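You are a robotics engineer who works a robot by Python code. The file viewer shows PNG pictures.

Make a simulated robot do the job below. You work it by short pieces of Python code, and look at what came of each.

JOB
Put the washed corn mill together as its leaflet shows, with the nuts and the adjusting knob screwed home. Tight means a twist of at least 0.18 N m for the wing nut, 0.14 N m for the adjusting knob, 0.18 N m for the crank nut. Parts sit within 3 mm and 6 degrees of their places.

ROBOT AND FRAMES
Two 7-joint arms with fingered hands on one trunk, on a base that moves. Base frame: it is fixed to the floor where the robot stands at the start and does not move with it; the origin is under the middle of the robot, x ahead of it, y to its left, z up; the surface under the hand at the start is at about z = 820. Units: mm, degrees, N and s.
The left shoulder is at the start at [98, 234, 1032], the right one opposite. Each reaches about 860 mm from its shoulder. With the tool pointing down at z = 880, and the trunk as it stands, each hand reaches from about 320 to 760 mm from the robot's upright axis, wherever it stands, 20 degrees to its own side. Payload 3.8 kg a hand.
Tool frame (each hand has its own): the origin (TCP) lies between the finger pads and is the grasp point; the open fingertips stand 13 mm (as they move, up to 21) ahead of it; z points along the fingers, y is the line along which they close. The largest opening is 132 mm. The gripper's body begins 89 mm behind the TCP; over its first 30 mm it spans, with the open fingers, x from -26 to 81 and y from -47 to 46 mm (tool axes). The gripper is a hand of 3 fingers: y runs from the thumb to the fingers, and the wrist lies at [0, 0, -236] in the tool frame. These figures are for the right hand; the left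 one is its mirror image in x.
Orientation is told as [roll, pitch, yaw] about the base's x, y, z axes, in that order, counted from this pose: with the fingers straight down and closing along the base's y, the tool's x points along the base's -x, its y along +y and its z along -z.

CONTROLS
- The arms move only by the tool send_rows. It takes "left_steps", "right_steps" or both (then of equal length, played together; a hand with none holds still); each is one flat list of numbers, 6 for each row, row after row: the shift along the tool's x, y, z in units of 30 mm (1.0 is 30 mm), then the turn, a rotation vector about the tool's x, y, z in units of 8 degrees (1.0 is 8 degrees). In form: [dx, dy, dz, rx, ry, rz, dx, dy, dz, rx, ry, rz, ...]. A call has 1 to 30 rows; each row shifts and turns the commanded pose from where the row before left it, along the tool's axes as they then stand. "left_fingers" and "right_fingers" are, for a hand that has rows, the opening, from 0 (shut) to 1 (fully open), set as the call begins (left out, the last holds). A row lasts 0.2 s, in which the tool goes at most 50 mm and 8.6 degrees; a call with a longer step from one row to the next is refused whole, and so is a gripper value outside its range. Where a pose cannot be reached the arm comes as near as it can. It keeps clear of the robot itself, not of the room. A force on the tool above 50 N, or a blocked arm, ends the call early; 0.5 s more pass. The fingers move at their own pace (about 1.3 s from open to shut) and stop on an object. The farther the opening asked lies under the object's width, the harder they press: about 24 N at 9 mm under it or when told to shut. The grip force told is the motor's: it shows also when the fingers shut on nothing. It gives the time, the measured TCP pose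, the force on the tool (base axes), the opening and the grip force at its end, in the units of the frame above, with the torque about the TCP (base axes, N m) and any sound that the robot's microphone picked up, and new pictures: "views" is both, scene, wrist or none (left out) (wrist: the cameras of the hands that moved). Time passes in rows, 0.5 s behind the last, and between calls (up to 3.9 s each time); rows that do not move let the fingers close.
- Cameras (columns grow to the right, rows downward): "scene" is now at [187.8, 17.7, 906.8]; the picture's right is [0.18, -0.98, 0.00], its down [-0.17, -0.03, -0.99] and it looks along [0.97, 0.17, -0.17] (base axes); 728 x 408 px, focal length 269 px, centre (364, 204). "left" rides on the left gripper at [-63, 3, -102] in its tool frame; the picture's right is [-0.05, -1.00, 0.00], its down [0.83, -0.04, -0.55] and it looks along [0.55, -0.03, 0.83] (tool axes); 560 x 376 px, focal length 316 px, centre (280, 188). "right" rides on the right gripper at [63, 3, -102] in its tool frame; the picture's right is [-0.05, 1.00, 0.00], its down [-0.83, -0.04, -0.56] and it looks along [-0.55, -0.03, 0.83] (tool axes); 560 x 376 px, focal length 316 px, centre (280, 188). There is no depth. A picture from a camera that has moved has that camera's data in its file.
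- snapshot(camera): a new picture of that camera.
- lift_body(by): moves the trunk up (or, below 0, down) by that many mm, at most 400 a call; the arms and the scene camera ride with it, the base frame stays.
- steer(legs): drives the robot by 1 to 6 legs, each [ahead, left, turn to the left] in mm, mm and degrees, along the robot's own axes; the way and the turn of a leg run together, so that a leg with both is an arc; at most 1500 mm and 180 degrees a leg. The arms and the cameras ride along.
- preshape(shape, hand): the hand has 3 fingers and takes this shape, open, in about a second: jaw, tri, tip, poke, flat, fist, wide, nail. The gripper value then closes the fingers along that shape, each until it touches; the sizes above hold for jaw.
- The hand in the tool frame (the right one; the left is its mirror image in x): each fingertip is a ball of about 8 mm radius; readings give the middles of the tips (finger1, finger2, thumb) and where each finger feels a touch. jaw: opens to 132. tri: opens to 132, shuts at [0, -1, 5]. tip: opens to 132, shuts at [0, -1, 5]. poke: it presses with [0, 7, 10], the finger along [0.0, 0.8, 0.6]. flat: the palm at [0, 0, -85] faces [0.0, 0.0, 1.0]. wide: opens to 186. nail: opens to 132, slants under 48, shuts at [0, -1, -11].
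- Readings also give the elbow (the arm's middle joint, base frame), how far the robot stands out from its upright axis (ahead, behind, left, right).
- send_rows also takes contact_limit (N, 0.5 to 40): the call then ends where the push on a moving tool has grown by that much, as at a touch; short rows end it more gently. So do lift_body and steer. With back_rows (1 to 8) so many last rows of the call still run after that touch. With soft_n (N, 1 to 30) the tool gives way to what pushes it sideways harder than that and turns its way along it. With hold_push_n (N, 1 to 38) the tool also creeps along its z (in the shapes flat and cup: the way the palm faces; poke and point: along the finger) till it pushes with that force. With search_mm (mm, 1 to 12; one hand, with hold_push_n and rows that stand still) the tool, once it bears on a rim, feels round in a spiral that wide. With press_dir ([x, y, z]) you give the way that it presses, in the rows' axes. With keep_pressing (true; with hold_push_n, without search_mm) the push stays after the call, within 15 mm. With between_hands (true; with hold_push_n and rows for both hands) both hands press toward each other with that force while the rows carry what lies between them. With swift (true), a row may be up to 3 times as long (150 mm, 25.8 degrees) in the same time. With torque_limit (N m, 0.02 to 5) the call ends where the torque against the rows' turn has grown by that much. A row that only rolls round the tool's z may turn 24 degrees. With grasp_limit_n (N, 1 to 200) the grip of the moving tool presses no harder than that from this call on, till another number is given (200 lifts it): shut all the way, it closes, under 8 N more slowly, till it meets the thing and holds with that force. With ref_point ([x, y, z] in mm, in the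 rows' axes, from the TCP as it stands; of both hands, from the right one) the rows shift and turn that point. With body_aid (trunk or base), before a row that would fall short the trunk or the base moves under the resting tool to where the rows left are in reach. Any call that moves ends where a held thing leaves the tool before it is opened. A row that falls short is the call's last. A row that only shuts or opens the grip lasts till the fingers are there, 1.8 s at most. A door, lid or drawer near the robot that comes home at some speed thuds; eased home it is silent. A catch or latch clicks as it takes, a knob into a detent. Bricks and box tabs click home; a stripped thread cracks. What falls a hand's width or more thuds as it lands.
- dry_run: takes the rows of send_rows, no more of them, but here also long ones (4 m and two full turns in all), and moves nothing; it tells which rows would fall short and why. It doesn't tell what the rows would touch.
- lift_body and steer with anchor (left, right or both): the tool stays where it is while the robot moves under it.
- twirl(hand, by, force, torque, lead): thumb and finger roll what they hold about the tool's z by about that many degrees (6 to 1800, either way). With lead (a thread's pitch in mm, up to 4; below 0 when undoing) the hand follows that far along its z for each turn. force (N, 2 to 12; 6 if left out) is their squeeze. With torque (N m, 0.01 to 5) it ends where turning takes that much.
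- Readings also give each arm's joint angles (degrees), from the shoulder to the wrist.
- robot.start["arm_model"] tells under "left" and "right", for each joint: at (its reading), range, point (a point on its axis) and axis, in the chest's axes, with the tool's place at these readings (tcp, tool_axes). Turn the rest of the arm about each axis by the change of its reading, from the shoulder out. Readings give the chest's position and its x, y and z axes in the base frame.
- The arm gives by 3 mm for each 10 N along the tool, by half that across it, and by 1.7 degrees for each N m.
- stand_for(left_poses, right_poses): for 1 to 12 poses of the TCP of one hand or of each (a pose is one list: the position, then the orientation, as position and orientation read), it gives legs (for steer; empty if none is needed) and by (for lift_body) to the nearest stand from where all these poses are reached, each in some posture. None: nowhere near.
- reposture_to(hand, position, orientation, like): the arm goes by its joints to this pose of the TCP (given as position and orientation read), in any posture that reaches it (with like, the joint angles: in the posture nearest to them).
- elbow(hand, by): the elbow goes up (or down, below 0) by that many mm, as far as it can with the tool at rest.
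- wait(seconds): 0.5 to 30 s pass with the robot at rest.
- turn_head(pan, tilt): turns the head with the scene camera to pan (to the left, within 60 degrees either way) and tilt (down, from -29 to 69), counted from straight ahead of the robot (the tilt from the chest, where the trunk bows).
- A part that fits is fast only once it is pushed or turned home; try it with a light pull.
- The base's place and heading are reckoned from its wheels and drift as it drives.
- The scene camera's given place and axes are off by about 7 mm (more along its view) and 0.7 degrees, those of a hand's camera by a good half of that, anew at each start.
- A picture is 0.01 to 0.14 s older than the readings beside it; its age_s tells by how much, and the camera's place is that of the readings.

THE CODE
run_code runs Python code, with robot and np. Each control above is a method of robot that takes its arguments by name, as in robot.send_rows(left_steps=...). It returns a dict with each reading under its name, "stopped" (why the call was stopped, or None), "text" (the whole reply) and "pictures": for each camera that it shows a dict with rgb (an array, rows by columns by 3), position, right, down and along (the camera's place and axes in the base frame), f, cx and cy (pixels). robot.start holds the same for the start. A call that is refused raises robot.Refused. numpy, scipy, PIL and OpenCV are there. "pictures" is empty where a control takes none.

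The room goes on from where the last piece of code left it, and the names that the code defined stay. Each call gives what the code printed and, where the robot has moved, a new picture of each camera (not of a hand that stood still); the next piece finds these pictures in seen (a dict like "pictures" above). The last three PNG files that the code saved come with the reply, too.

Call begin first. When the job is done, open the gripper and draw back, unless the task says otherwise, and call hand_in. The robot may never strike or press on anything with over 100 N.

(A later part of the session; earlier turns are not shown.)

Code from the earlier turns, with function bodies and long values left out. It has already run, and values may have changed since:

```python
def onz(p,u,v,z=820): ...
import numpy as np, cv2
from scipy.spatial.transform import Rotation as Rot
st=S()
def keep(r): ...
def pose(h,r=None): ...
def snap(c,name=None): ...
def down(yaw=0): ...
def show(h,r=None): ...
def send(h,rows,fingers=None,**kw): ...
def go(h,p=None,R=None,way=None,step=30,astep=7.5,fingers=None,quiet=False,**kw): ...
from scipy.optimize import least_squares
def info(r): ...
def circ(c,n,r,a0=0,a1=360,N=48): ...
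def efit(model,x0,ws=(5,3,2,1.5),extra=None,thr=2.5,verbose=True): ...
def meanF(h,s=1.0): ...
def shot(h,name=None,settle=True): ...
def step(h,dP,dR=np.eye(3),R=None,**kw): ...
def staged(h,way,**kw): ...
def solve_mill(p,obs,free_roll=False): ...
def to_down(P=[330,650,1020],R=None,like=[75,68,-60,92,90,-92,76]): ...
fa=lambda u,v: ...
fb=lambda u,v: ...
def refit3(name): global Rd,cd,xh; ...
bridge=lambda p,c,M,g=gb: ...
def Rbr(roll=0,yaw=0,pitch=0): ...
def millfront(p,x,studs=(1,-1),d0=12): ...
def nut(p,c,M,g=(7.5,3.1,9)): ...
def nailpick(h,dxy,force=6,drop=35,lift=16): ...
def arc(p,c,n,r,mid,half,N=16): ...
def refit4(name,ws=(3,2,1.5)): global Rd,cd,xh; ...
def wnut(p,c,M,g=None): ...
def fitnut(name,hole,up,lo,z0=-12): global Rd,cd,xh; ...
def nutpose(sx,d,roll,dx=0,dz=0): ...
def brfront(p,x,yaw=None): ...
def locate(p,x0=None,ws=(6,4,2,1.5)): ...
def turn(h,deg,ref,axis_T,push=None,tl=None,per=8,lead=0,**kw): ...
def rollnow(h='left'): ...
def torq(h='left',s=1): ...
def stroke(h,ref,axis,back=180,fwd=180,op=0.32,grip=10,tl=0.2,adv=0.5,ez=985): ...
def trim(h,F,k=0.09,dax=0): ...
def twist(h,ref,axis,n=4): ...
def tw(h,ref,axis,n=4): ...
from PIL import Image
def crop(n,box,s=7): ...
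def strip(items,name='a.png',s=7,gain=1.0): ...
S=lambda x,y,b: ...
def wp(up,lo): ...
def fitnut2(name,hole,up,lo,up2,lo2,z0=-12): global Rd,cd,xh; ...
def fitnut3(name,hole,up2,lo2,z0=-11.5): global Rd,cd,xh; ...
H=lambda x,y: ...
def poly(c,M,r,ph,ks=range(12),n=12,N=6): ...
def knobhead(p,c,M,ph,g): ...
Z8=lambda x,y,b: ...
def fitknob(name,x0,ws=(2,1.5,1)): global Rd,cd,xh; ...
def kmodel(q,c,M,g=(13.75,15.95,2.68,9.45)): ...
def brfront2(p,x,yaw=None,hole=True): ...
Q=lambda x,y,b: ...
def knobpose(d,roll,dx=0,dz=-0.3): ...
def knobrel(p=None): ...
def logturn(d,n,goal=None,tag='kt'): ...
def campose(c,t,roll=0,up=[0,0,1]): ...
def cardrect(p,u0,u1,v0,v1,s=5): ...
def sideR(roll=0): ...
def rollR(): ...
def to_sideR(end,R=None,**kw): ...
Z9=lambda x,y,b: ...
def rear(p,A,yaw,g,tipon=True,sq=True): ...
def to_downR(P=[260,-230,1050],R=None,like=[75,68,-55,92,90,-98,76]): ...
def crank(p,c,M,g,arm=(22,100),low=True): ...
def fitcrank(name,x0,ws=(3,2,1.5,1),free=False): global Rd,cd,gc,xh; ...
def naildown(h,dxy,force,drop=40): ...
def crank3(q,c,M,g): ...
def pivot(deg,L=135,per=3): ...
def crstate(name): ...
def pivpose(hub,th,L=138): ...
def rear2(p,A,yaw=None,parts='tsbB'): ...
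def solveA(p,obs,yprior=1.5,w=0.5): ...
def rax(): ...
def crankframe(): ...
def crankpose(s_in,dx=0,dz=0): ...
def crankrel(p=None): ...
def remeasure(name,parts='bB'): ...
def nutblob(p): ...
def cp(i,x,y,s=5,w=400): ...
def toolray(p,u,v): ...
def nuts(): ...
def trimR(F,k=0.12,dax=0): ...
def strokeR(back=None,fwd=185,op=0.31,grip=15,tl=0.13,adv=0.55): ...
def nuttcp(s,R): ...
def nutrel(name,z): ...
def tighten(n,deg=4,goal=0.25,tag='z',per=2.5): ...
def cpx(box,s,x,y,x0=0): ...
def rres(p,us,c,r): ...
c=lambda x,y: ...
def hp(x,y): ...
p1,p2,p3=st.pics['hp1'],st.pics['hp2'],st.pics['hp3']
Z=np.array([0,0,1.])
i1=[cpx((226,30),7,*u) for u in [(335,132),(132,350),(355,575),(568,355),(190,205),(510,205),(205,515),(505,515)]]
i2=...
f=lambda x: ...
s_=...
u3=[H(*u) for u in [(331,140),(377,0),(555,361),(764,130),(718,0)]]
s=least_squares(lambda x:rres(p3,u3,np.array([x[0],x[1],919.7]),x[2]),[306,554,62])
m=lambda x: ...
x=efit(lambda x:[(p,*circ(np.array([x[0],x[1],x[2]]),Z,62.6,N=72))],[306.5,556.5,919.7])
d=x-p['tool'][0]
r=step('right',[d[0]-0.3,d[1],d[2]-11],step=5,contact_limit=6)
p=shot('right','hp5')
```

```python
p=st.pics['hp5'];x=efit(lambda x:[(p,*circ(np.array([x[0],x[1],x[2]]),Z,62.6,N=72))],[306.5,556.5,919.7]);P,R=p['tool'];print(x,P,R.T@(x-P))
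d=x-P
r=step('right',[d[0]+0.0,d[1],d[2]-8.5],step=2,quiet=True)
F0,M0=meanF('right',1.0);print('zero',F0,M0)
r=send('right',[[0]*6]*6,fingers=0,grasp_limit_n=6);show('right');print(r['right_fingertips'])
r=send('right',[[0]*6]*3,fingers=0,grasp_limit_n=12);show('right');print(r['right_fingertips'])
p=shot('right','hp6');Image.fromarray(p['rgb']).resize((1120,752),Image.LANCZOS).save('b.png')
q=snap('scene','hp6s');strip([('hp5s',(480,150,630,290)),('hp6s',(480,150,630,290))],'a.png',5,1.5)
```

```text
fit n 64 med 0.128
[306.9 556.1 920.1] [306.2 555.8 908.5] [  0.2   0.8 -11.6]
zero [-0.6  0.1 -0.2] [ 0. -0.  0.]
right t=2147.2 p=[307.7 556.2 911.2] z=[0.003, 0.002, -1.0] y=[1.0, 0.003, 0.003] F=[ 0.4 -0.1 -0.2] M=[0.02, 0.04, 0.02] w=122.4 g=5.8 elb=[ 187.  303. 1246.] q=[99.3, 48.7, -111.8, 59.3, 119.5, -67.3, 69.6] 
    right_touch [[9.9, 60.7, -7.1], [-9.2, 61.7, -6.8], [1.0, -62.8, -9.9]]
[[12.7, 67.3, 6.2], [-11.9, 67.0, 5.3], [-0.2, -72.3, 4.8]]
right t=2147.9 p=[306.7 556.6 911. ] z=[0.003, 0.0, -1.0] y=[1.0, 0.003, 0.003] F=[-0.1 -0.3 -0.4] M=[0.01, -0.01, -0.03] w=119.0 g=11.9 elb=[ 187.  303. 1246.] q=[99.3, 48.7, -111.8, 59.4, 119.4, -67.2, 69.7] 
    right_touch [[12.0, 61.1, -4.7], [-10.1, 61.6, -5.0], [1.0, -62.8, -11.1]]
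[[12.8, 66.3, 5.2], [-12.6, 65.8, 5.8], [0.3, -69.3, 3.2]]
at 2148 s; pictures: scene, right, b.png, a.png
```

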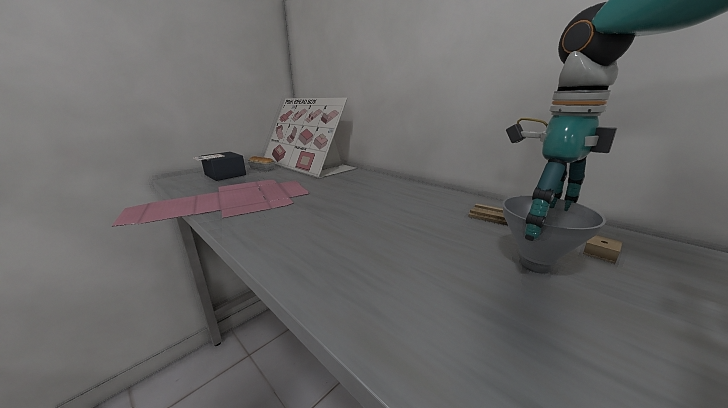

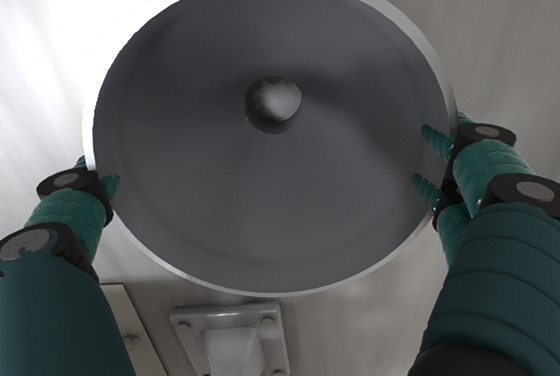

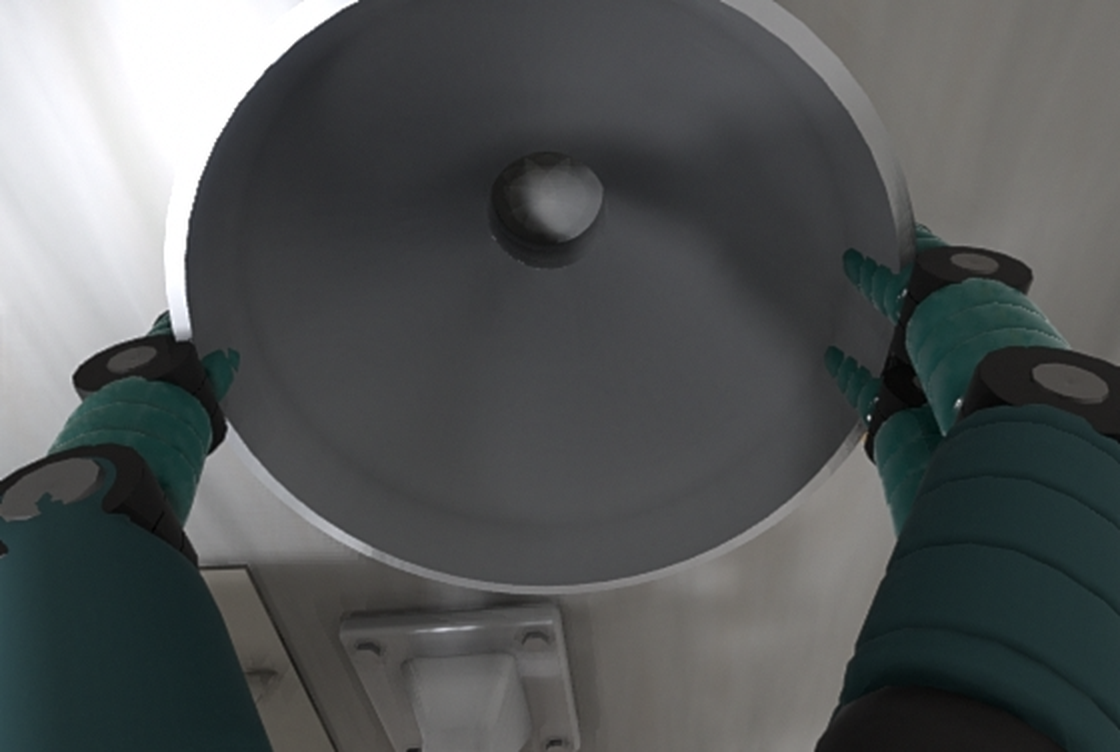

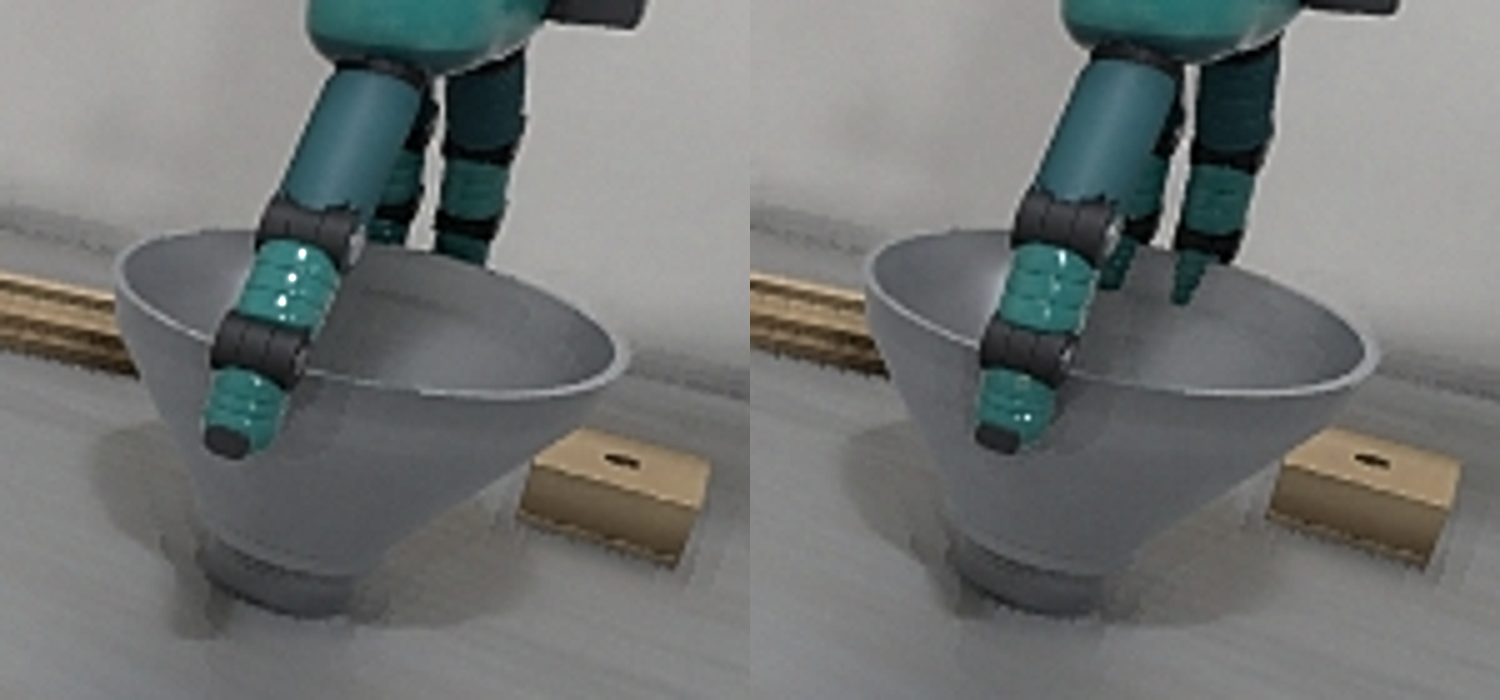

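```python
r=step('right',[0,0,25],step=4);print(r['right_fingertips'],meanF('right',1.0))
p=shot('right','hp7')
def hopfit(p,x0=None,verbose=False):
    P,R=p['tool']
    def fr(x):
        n=R@(Rot.from_rotvec(np.radians([x[3],x[4],0])).as_matrix()@np.array([0,0,1.]));return P+R@x[:3],n
    m=lambda x:[(p,*circ(*fr(x),62.6,N=90))]
    return efit(m,[0,0,-9,0,0] if x0 is None else x0),fr
for n in ('hp5','hp6','hp7'):
    x,fr=hopfit(st.pics[n],[0,0,-11.5 if n=='hp5' else -9,0,0]);print(n,x)
strip([('hp6',(235,65,315,145)),('hp7',(235,65,315,145))],'a.png',9,1.8)
Image.fromarray(p['rgb']).resize((1120,752),Image.LANCZOS).save('b.png')
```

```text
right t=2150.1 p=[307.3 557.4 937.3] z=[0.003, 0.002, -1.0] y=[1.0, 0.003, 0.003] F=[-0.1 -0.3 -1.6] M=[-0.01, -0.01, 0.02] w=119.3 g=12.0 elb=[ 186.  295. 1266.] q=[102.2, 49.8, -112.5, 60.2, 120.6, -69.1, 69.5] 
    right_touch [[10.9, 60.9, -5.2], [-10.6, 62.3, -5.0], [0.9, -63.1, -11.4]]
[[12.8, 66.3, 5.2], [-11.8, 66.8, 5.7], [0.3, -69.3, 3.2]] (array([ 0.7,  0.1, -2.2]), array([0., 0., 0.]))
fit n 82 med 0.098
hp5 [  0.2   0.9 -11.7   0.4   0.1]
fit n 78 med 0.111
hp6 [ 0.7  0.8 -8.6  0.5 -0. ]
fit n 78 med 0.089
hp7 [ 0.8  0.7 -8.5  0.6  0.2]
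at 2152 s; pictures: scene, right, a.png, b.png
```

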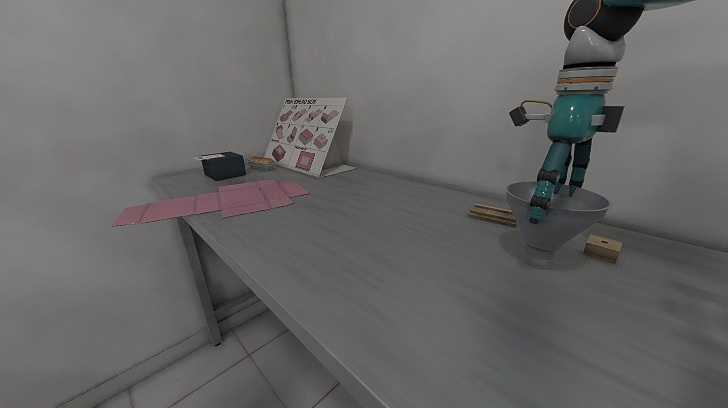

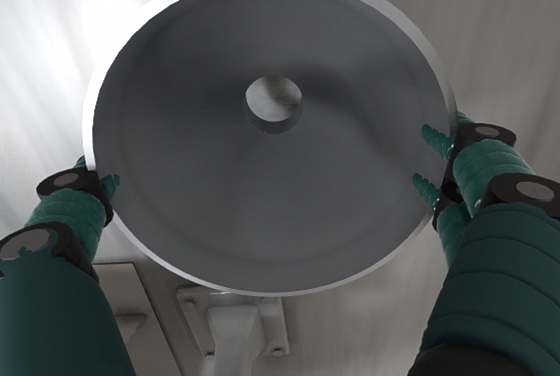

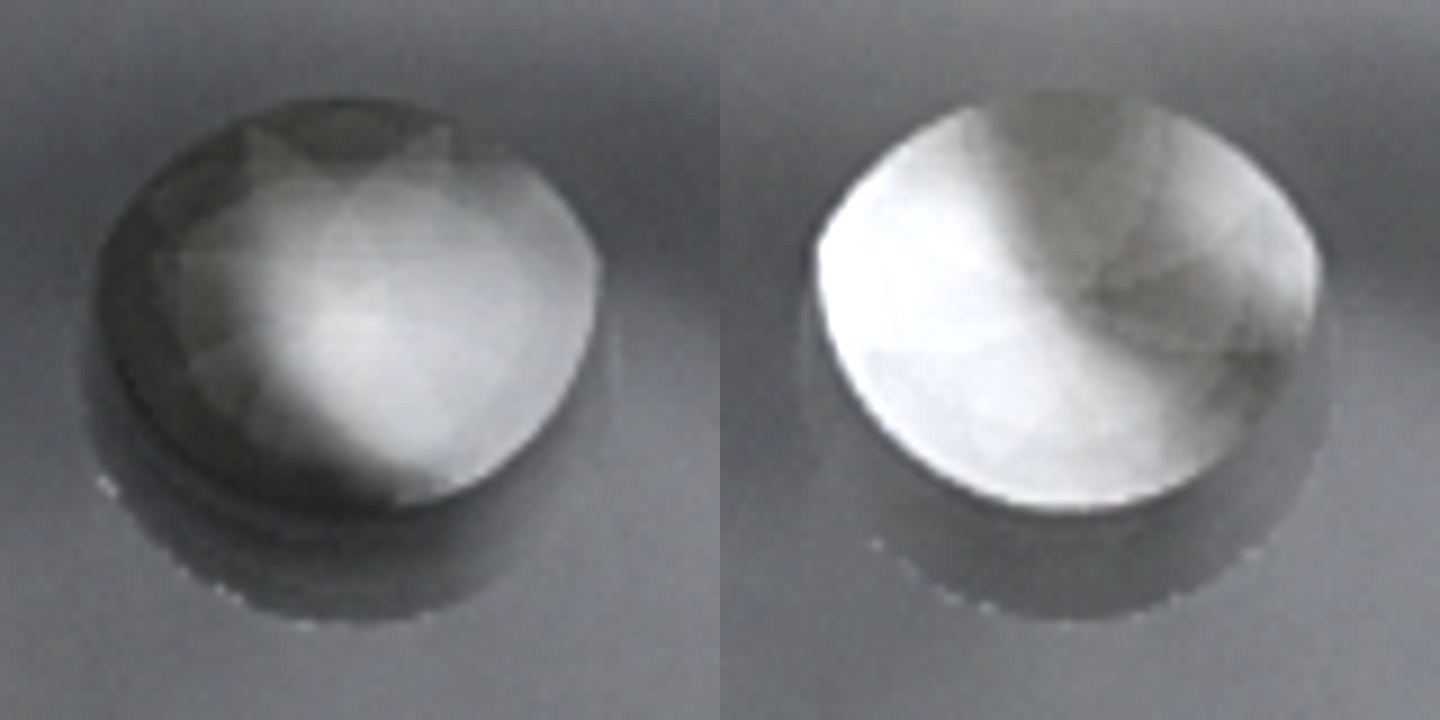

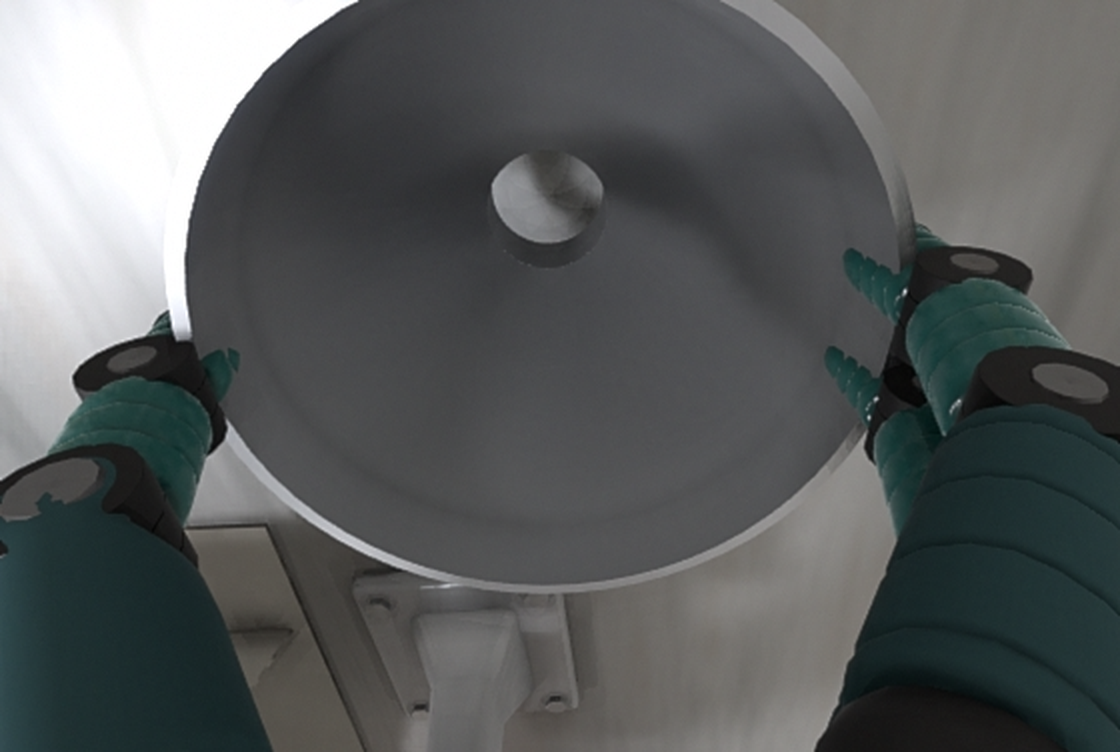

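```python
p=st.pics['hp7'];P,R=p['tool']
us=[cpx((235,65),9,*u,720) for u in [(818,262),(900,450),(1065,513),(1240,450),(1322,272)]]
def tp(p,u,z):
    o,d=toolray(p,*u);return o+d*(z-o[2])/d[2]
s=least_squares(lambda x:[np.linalg.norm(tp(p,u,91.7)[:2]-x[:2])-x[2] for u in us],[0,0,17]);print(s.x,s.fun.round(2));st.hb=np.array([s.x[0],s.x[1],91.7])
R=down(-90);T=st.TH+[0,0,22]-R@st.hb;print(T)
r=go('right',way=[([306,557,1050],R),([306,545,1157],R)],step=15);info(r)
r=go('right',way=[([290,420,1160],R),(T,R)],step=15);info(r)
p=shot('right','hp8');print(hopfit(p)[0],p['tool'][0]+p['tool'][1]@st.hb-st.TH)
strip([('hp7',(235,65,315,145)),('hp8',(235,65,315,145))],'a.png',9,1.8)
r=keep(robot.turn_head(pan=-58,tilt=5));q=snap('scene','hp8s');Image.fromarray(q['rgb']).resize((1456,816),Image.LANCZOS).save('b.png')
```

```text
[ 1.8 -0.5 17.6] [-0.1  0.1 -0.1 -0.   0. ]
[ 250.2  272.8 1155.7]
right t=2155.3 p=[ 307.8  544.6 1157. ] z=[-0.003, -0.002, -1.0] y=[1.0, 0.002, -0.003] F=[ 0.   0.  -1.9] M=[-0.01, -0.01, 0.04] w=119.3 g=11.8 elb=[ 156.  290. 1357.] q=[120.3, 52.1, -109.8, 48.8, 125.2, -94.5, 63.6] 
    right_touch [[10.8, 60.6, -5.2], [-10.7, 63.1, -5.8], [0.7, -62.9, -10.1]]
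  > right joints allow a turn about the tool's z of: [120.0, -240.0]
right t=2159.6 p=[ 248.4  271.8 1154.5] z=[-0.002, -0.002, -1.0] y=[1.0, 0.003, -0.002] F=[ 0.1  0.6 -1.4] M=[0.0, 0.0, 0.05] w=119.2 g=12.5 elb=[ 145.    4. 1323.] q=[138.6, 105.4, -113.3, 107.3, 113.3, -100.9, 73.8] 
    right_touch [[11.0, 61.2, -4.7], [-10.3, 62.2, -5.8], [1.7, -63.0, -10.4]]
  > right joints allow a turn about the tool's z of: [100.0, -240.0]
fit n 76 med 0.103
[ 0.8  1.  -8.6  0.4  0.2] [-2.4 -0.6 21.2]
at 2162 s; pictures: scene, right, a.png, b.png
```

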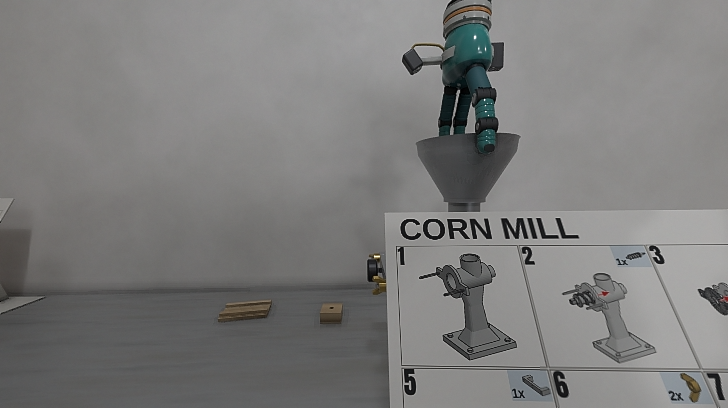

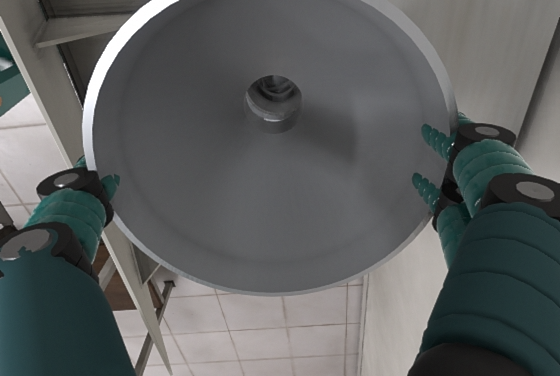

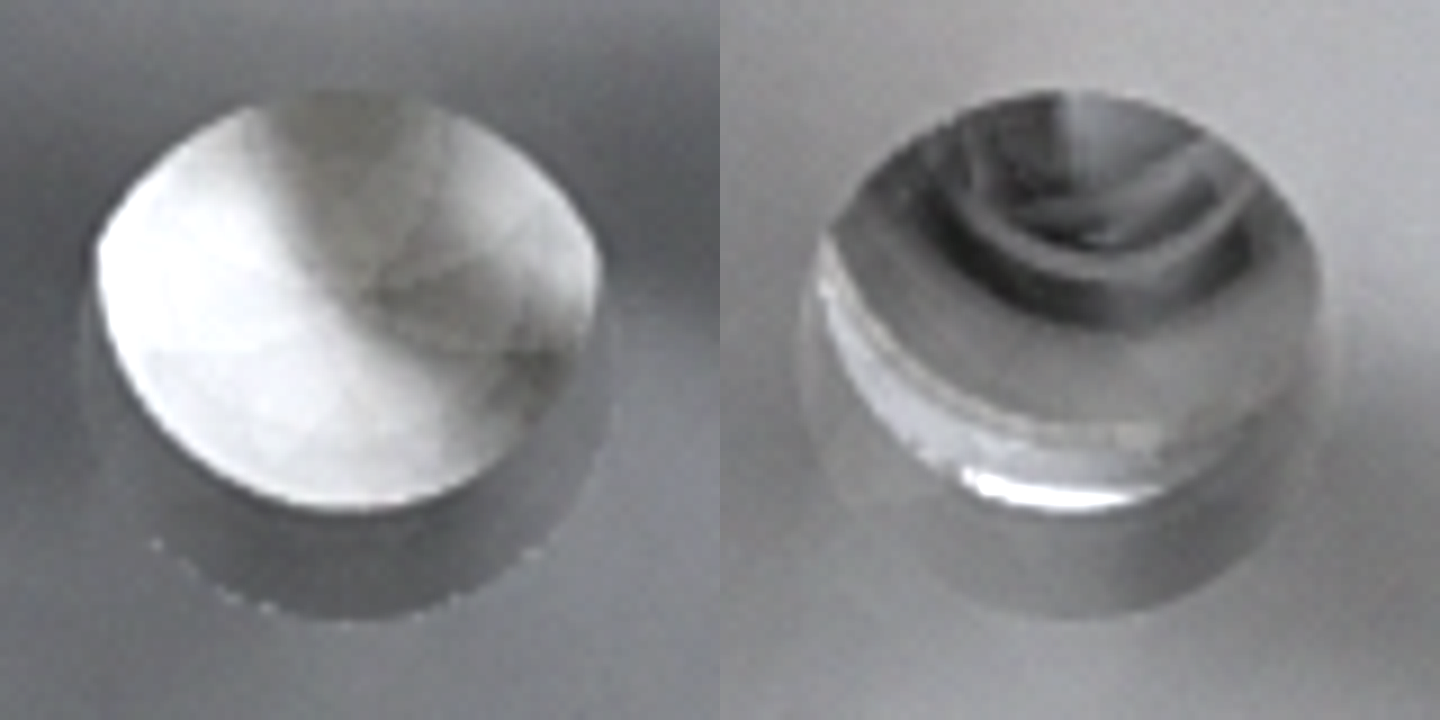

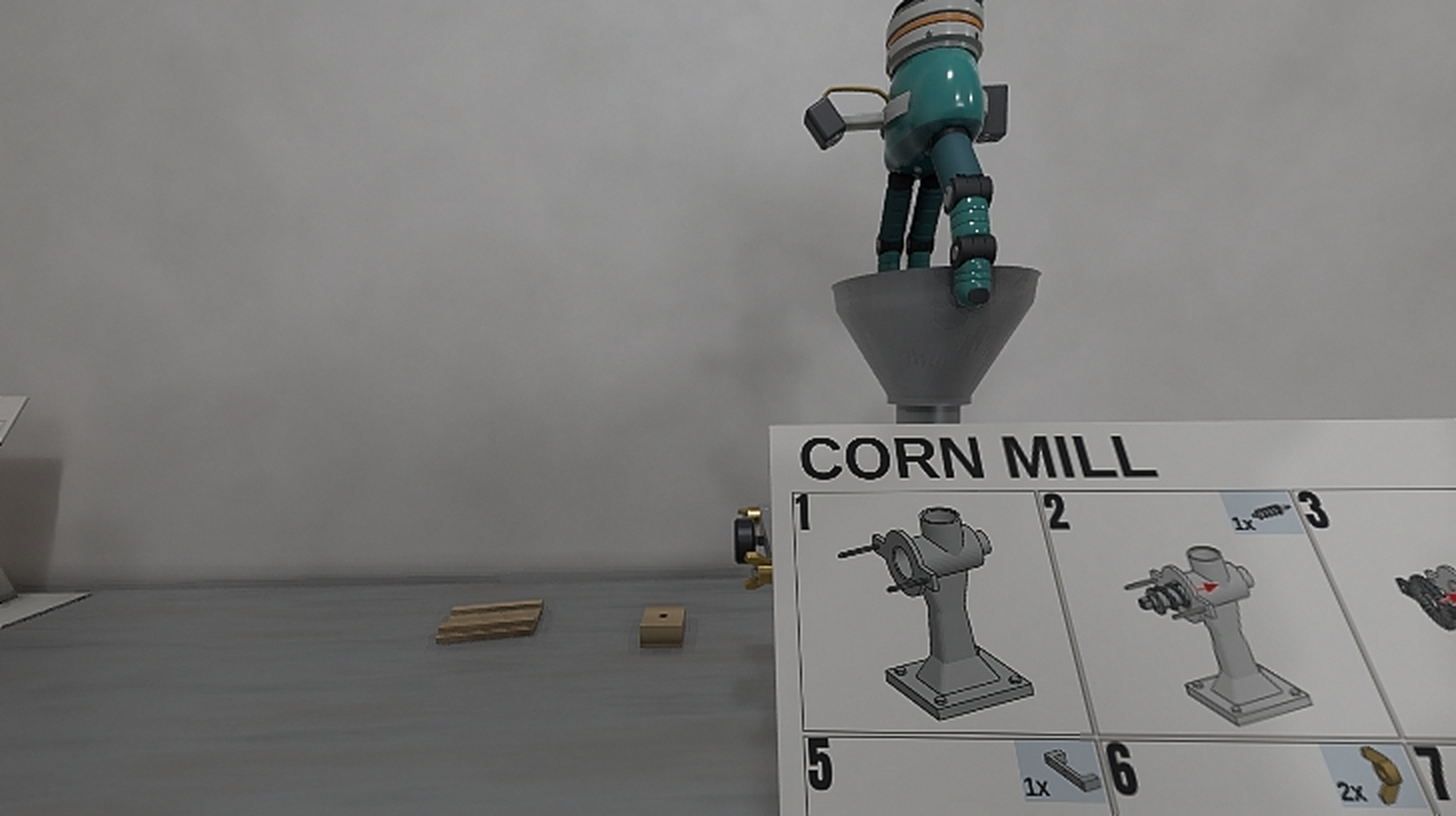

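```python
p=st.pics['hp8'];P,R=p['tool']
us=[cpx((235,65),9,*u,720) for u in [(835,240),(900,345),(1000,410),(1085,425),(1160,422)]]
s=least_squares(lambda x:rres(p,us,np.array([x[0],x[1],1040.5]),21.2),[250,274]);print(s.x,s.fun.round(2))
d=s.x-(P+R@st.hb)[:2];print('offset',d)
r=step('right',[d[0],d[1],-14],step=3)
p=shot('right','hp9');print(p['tool'][0]+p['tool'][1]@st.hb-st.TH)
strip([('hp8',(235,65,315,145)),('hp9',(235,65,315,145))],'a.png',9,1.8)
```

```text
[249.6 275.4] [-0.   0.1  0.  -0.2  0.1]
offset [2.3 1.4]
right t=2162.9 p=[ 252.3  274.4 1140.7] z=[-0.003, -0.002, -1.0] y=[1.0, 0.003, -0.003] F=[-0.3  0.2 -1.5] M=[-0.01, 0.03, -0.03] w=119.2 g=11.9 elb=[ 144.    3. 1324.] q=[136.8, 105.4, -113.9, 107.9, 112.6, -98.7, 73.5] 
    right_touch [[10.4, 61.0, -5.2], [-10.4, 62.7, -6.4], [0.8, -62.4, -11.1]]
[1.4 1.1 8.1]
at 2163 s; pictures: scene, right, a.png
```

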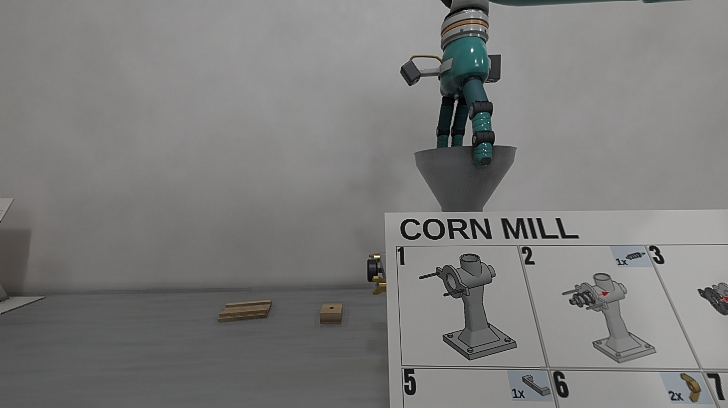

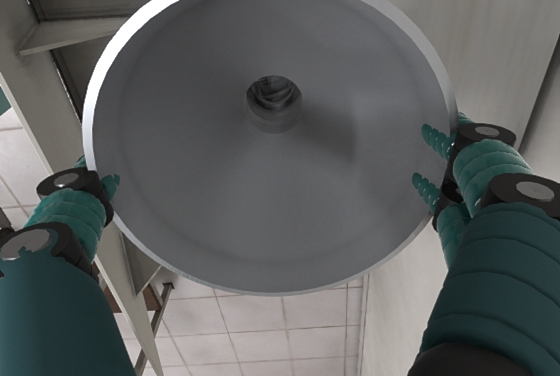

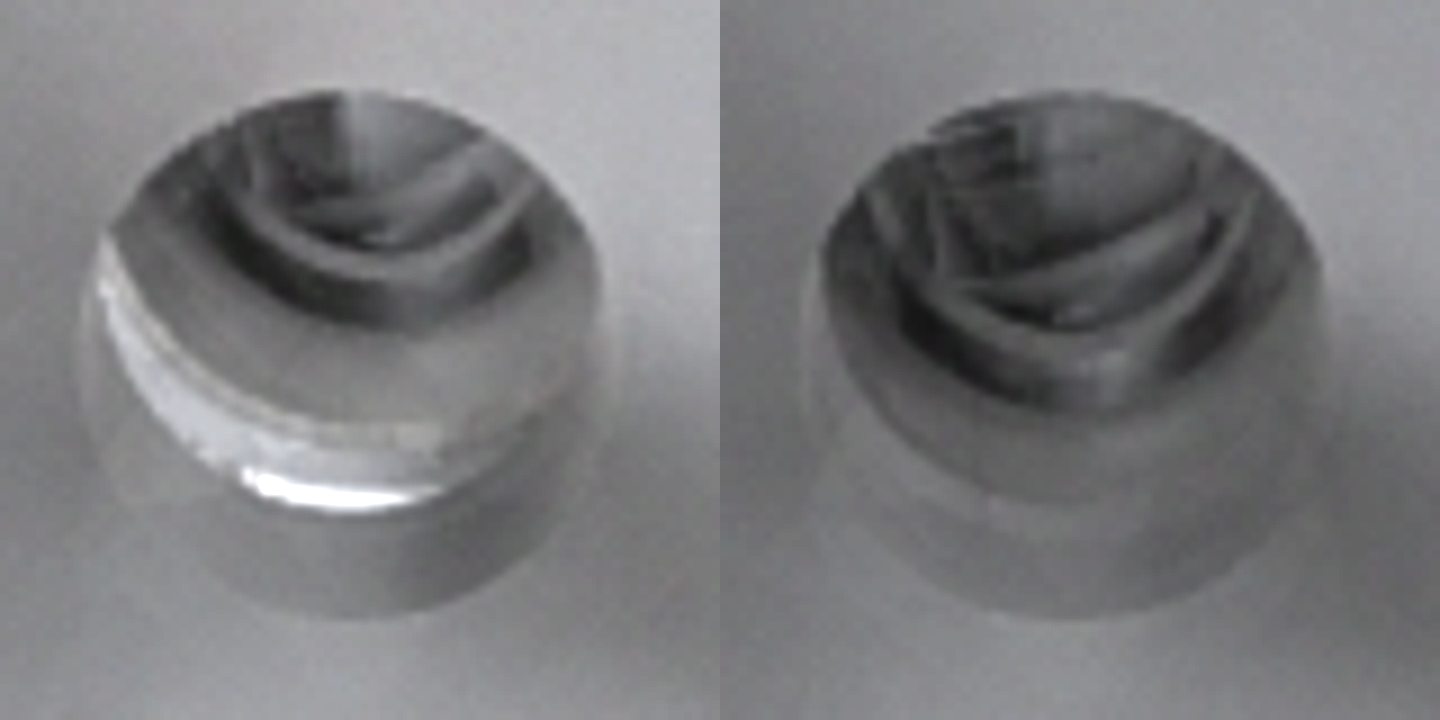

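```python
def hops():
    P,R=pose('right');return (P+R@st.hb-st.TH).round(1)
r=step('right',[-1.1,-0.3,-2],quiet=True);print(hops(),meanF('right',0.5))
r=step('right',[0,0,-30],step=1.5,contact_limit=4);print(hops(),meanF('right',0.6))
p=shot('right','hp10');print(hopfit(p)[0])
strip([('hp9',(235,65,315,145)),('hp10',(235,65,315,145))],'a.png',9,1.8)
```

```text
[-0.1  0.2  4.7] (array([-0.5,  0.1, -0.8]), array([ 0.1, -0. ,  0. ]))
right t=2169.0 p=[ 251.5  274.1 1115.2] z=[-0.003, -0.002, -1.0] y=[1.0, 0.002, -0.003] F=[ 0.3  0.  -1.6] M=[-0.02, -0.04, 0.02] w=119.2 g=12.1 elb=[ 146.   -5. 1315.] q=[133.8, 106.5, -114.5, 110.8, 111.0, -95.0, 74.1] STOP stopped in row 20 (right hand): the force on the tool changed by as much as was asked; the commanded pose now lies on the row's line, as far along as the tool got
    right_touch [[11.5, 60.6, -5.0], [-9.2, 62.3, -6.2], [1.1, -62.8, -11.1]]
[  1.    1.1 -18.5] (array([-0.4,  0.1, -1.9]), array([ 0.,  0., -0.]))
fit n 76 med 0.114
[ 0.9  0.8 -8.6  0.5  0.3]
at 2170 s; pictures: scene, right, a.png
```

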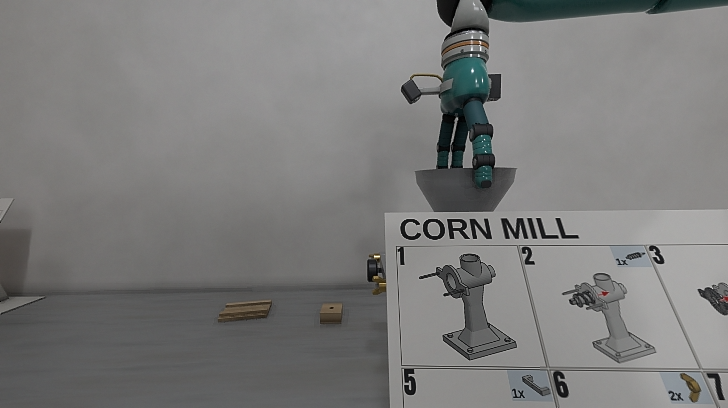

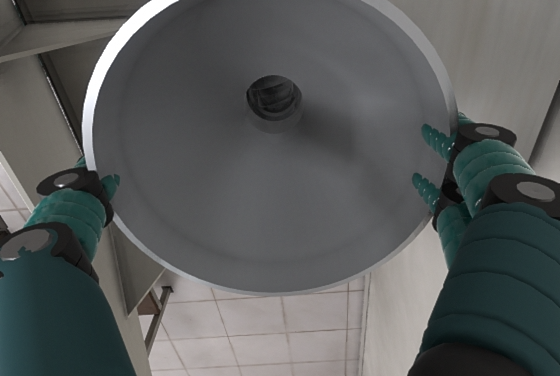

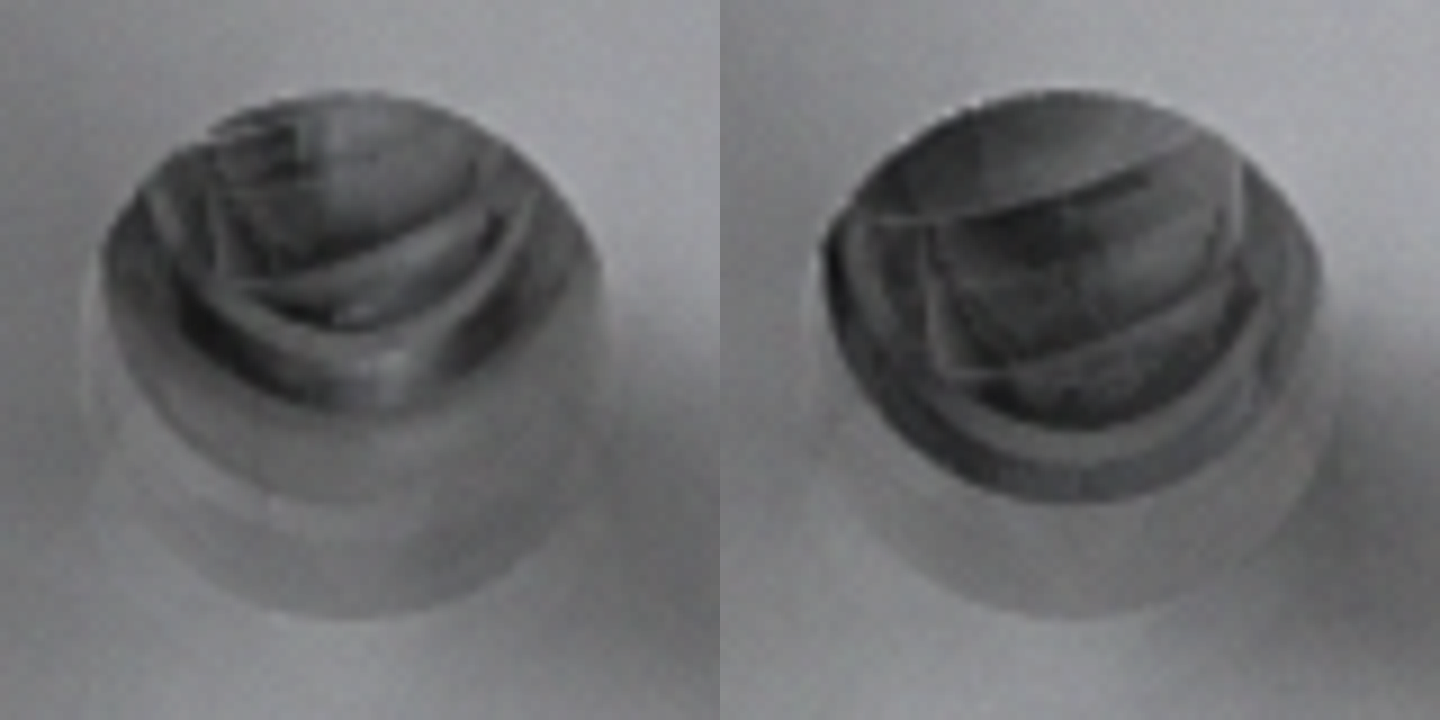

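```python
r=send('right',[[0]*6]*12,hold_push_n=6);show('right');info(r);print(hops(),meanF('right',0.6))
p=shot('right','hp11');x,fr=hopfit(p);print(x,fr(x)[0]-st.TH,fr(x)[1])
```

```text
right t=2172.7 p=[ 250.7  275.1 1112.5] z=[-0.002, 0.0, -1.0] y=[1.0, -0.002, -0.002] F=[ 0.6 -1.8  4.5] M=[0.01, -0.14, -0.01] w=119.1 g=12.0 elb=[ 143.   -2. 1317.] q=[133.4, 106.6, -114.3, 111.1, 110.6, -94.5, 74.3] 
    right_touch [[11.6, 61.4, -5.3], [-10.2, 62.1, -5.6], [1.3, -62.9, -11.0]]
  > left_mean force: [-0.02, 0.11, 0.03]
  > right_mean force: [-0.7, -0.11, 2.83]
  > right joints allow a turn about the tool's z of: [90.0, -240.0]
[  0.3   2.4 -21.2] (array([ 0.1, -1.6,  4.8]), array([ 0. , -0.1, -0. ]))
fit n 80 med 0.105
[ 0.6  1.4 -9.2  0.1  0. ] [ 1.4  0.5 80.1] [-0.  0. -1.]
at 2174 s; pictures: scene, right
```

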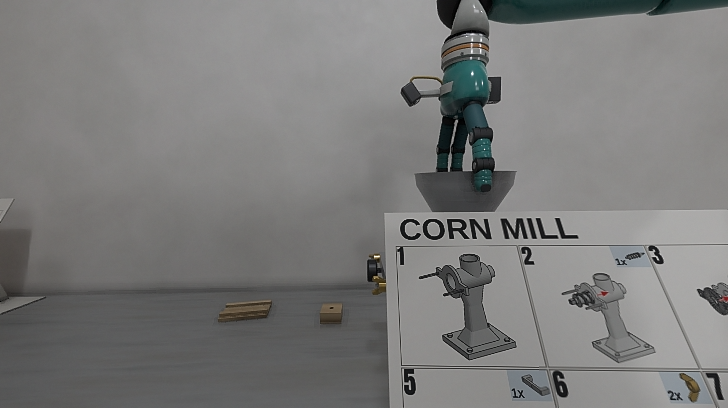

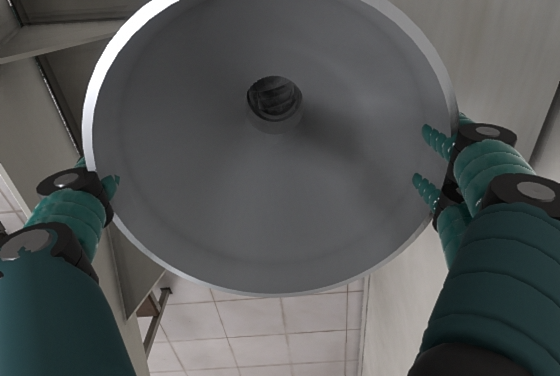

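```python
r=step('right',[0,0,1.5],quiet=True);print(meanF('right',0.5))
r=send('right',[[0]*6]*3,fingers=0.82);show('right');info(r)
r=step('right',[0,0,45],step=6);info(r)
p=shot('right','hp12');x=efit(lambda x:[(p,*circ(x[:3],Rot.from_rotvec(np.radians([x[3],x[4],0])).as_matrix()@Z,62.6,N=90))],[251,275,1122,0,0]);print(x,x[:3]-st.TH)
Image.fromarray(p['rgb']).resize((1120,752),Image.LANCZOS).save('a.png')
```

```text
(array([-0.2, -1. ,  1.1]), array([ 0. , -0.1, -0. ]))
right t=2177.7 p=[ 250.7  273.5 1116. ] z=[-0.005, -0.002, -1.0] y=[1.0, 0.003, -0.005] F=[0.6 0.5 0.6] M=[0.01, -0.0, 0.01] w=152.5 g=0.1 elb=[ 141.   -3. 1316.] q=[133.5, 106.7, -113.9, 110.9, 111.0, -95.1, 74.1] 
  > left_mean force: [-0.14, -0.08, 0.08]
  > right_mean force: [0.08, -0.08, 0.36]
  > right joints allow a turn about the tool's z of: [90.0, -240.0]
right t=2179.6 p=[ 251.3  273.8 1160.5] z=[-0.005, -0.002, -1.0] y=[1.0, 0.002, -0.005] F=[-0.4  0.5  0.8] M=[0.0, 0.01, -0.01] w=152.5 g=0.1 elb=[ 148.    2. 1326.] q=[135.8, 104.9, -109.7, 106.3, 113.7, -101.8, 73.7] 
  > right joints allow a turn about the tool's z of: [100.0, -240.0]
fit n 78 med 0.005
[ 251.2  274.6 1122.     0.1    0.2] [ 1.5  0.1 80. ]
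at 2180 s; pictures: scene, right, left, a.png
```

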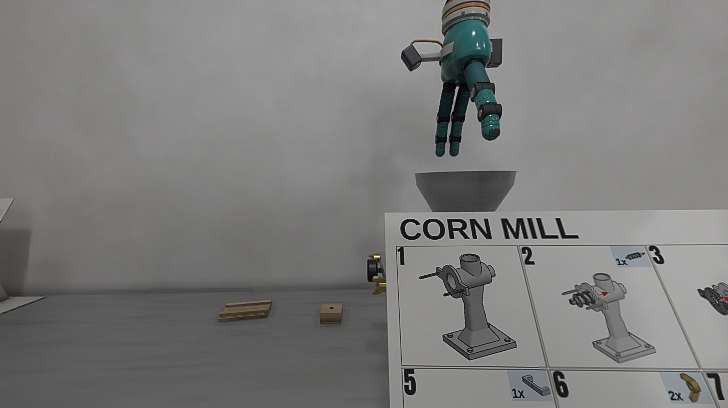

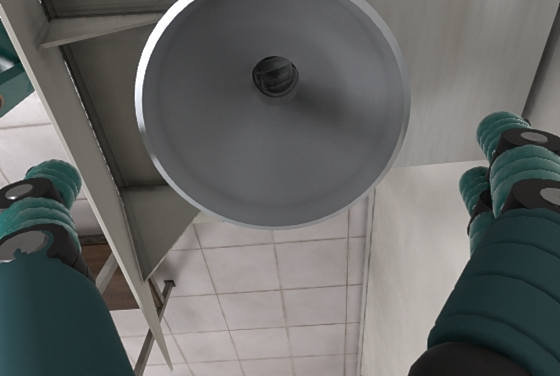

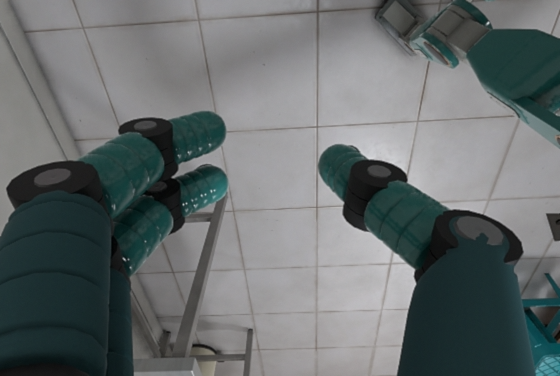

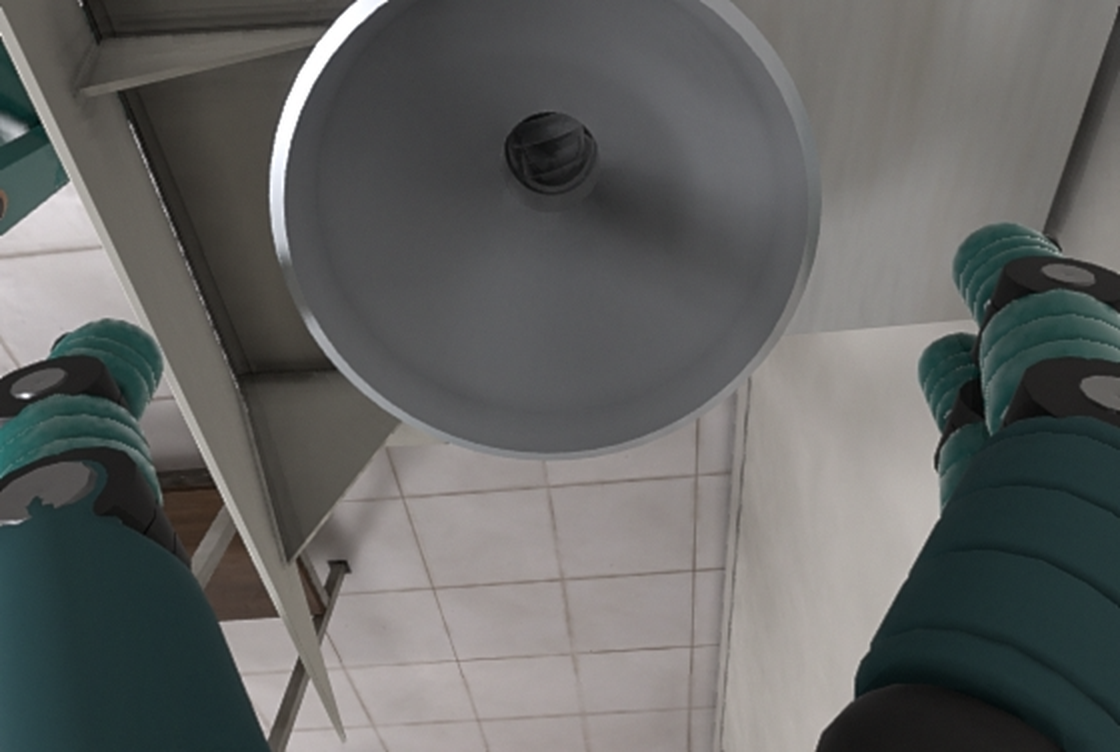

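```python
r=go('right',way=[([270,400,1165],down(-90)),([280,520,1150],down(-90))],step=25);info(r)
r=keep(robot.preshape(shape='jaw',hand='right'))
r=go('right',[262,525,1060],down(-90),step=20);info(r)
p=shot('right','fin1');Image.fromarray(p['rgb']).resize((1120,752),Image.LANCZOS).save('a.png')
for n in ['sv1','m1','hand1','c0','c1','leftv','brown','cardhome','standA']:
    q=st.pics[n];print(n,q['rgb'].shape,q['position'].round(),q['along'].round(2))
Image.fromarray(st.pics['cardhome']['rgb']).resize((1456,816),Image.LANCZOS).save('b.png')
Image.fromarray(st.pics['sv1']['rgb']).resize((1456,816),Image.LANCZOS).save('c.png')
```

```text
right t=2183.5 p=[ 280.6  521.3 1147. ] z=[-0.005, -0.002, -1.0] y=[1.0, 0.002, -0.005] F=[ 0.3 -0.7 -0.3] M=[0.01, -0.0, -0.01] w=152.3 g=0.2 elb=[ 165.  249. 1366.] q=[123.8, 60.9, -109.0, 66.7, 123.4, -90.8, 72.2] 
  > right joints allow a turn about the tool's z of: [110.0, -250.0]
right t=2185.9 p=[ 262.2  523.7 1060.6] z=[0.005, -0.002, -1.0] y=[1.0, -0.007, 0.005] F=[-1.  -0.1 -0.4] M=[-0.02, -0.02, 0.0] w=131.8 g=0.0 elb=[ 182.  241. 1339.] q=[116.8, 61.8, -109.9, 78.3, 119.5, -79.0, 79.6] 
  > right joints allow a turn about the tool's z of: [100.0, -250.0]
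sv1 (376, 560, 3) [ 116.  603. 1297.] [ 0.7 -0.  -0.7]
m1 (376, 560, 3) [  92.  335. 1274.] [ 0.6 -0.  -0.8]
hand1 (408, 728, 3) [-222.  719. 1116.] [ 0.9  0.4 -0. ]
c0 (408, 728, 3) [-216.  652. 1065.] [ 0.8 -0.2 -0.5]
c1 (376, 560, 3) [ 274.  -66. 1069.] [-0.   0.8 -0.6]
leftv (408, 728, 3) [-241.  748. 1070.] [ 0.6  0.7 -0.4]
brown (408, 728, 3) [-357.  493. 1093.] [-0.1 -1.  -0.2]
cardhome (408, 728, 3) [-206.  256. 1070.] [ 0.8  0.4 -0.4]
standA (408, 728, 3) [ -55.  535. 1064.] [ 0.8 -0.3 -0.5]
at 2186 s; pictures: scene, right, a.png, b.png, c.png
```

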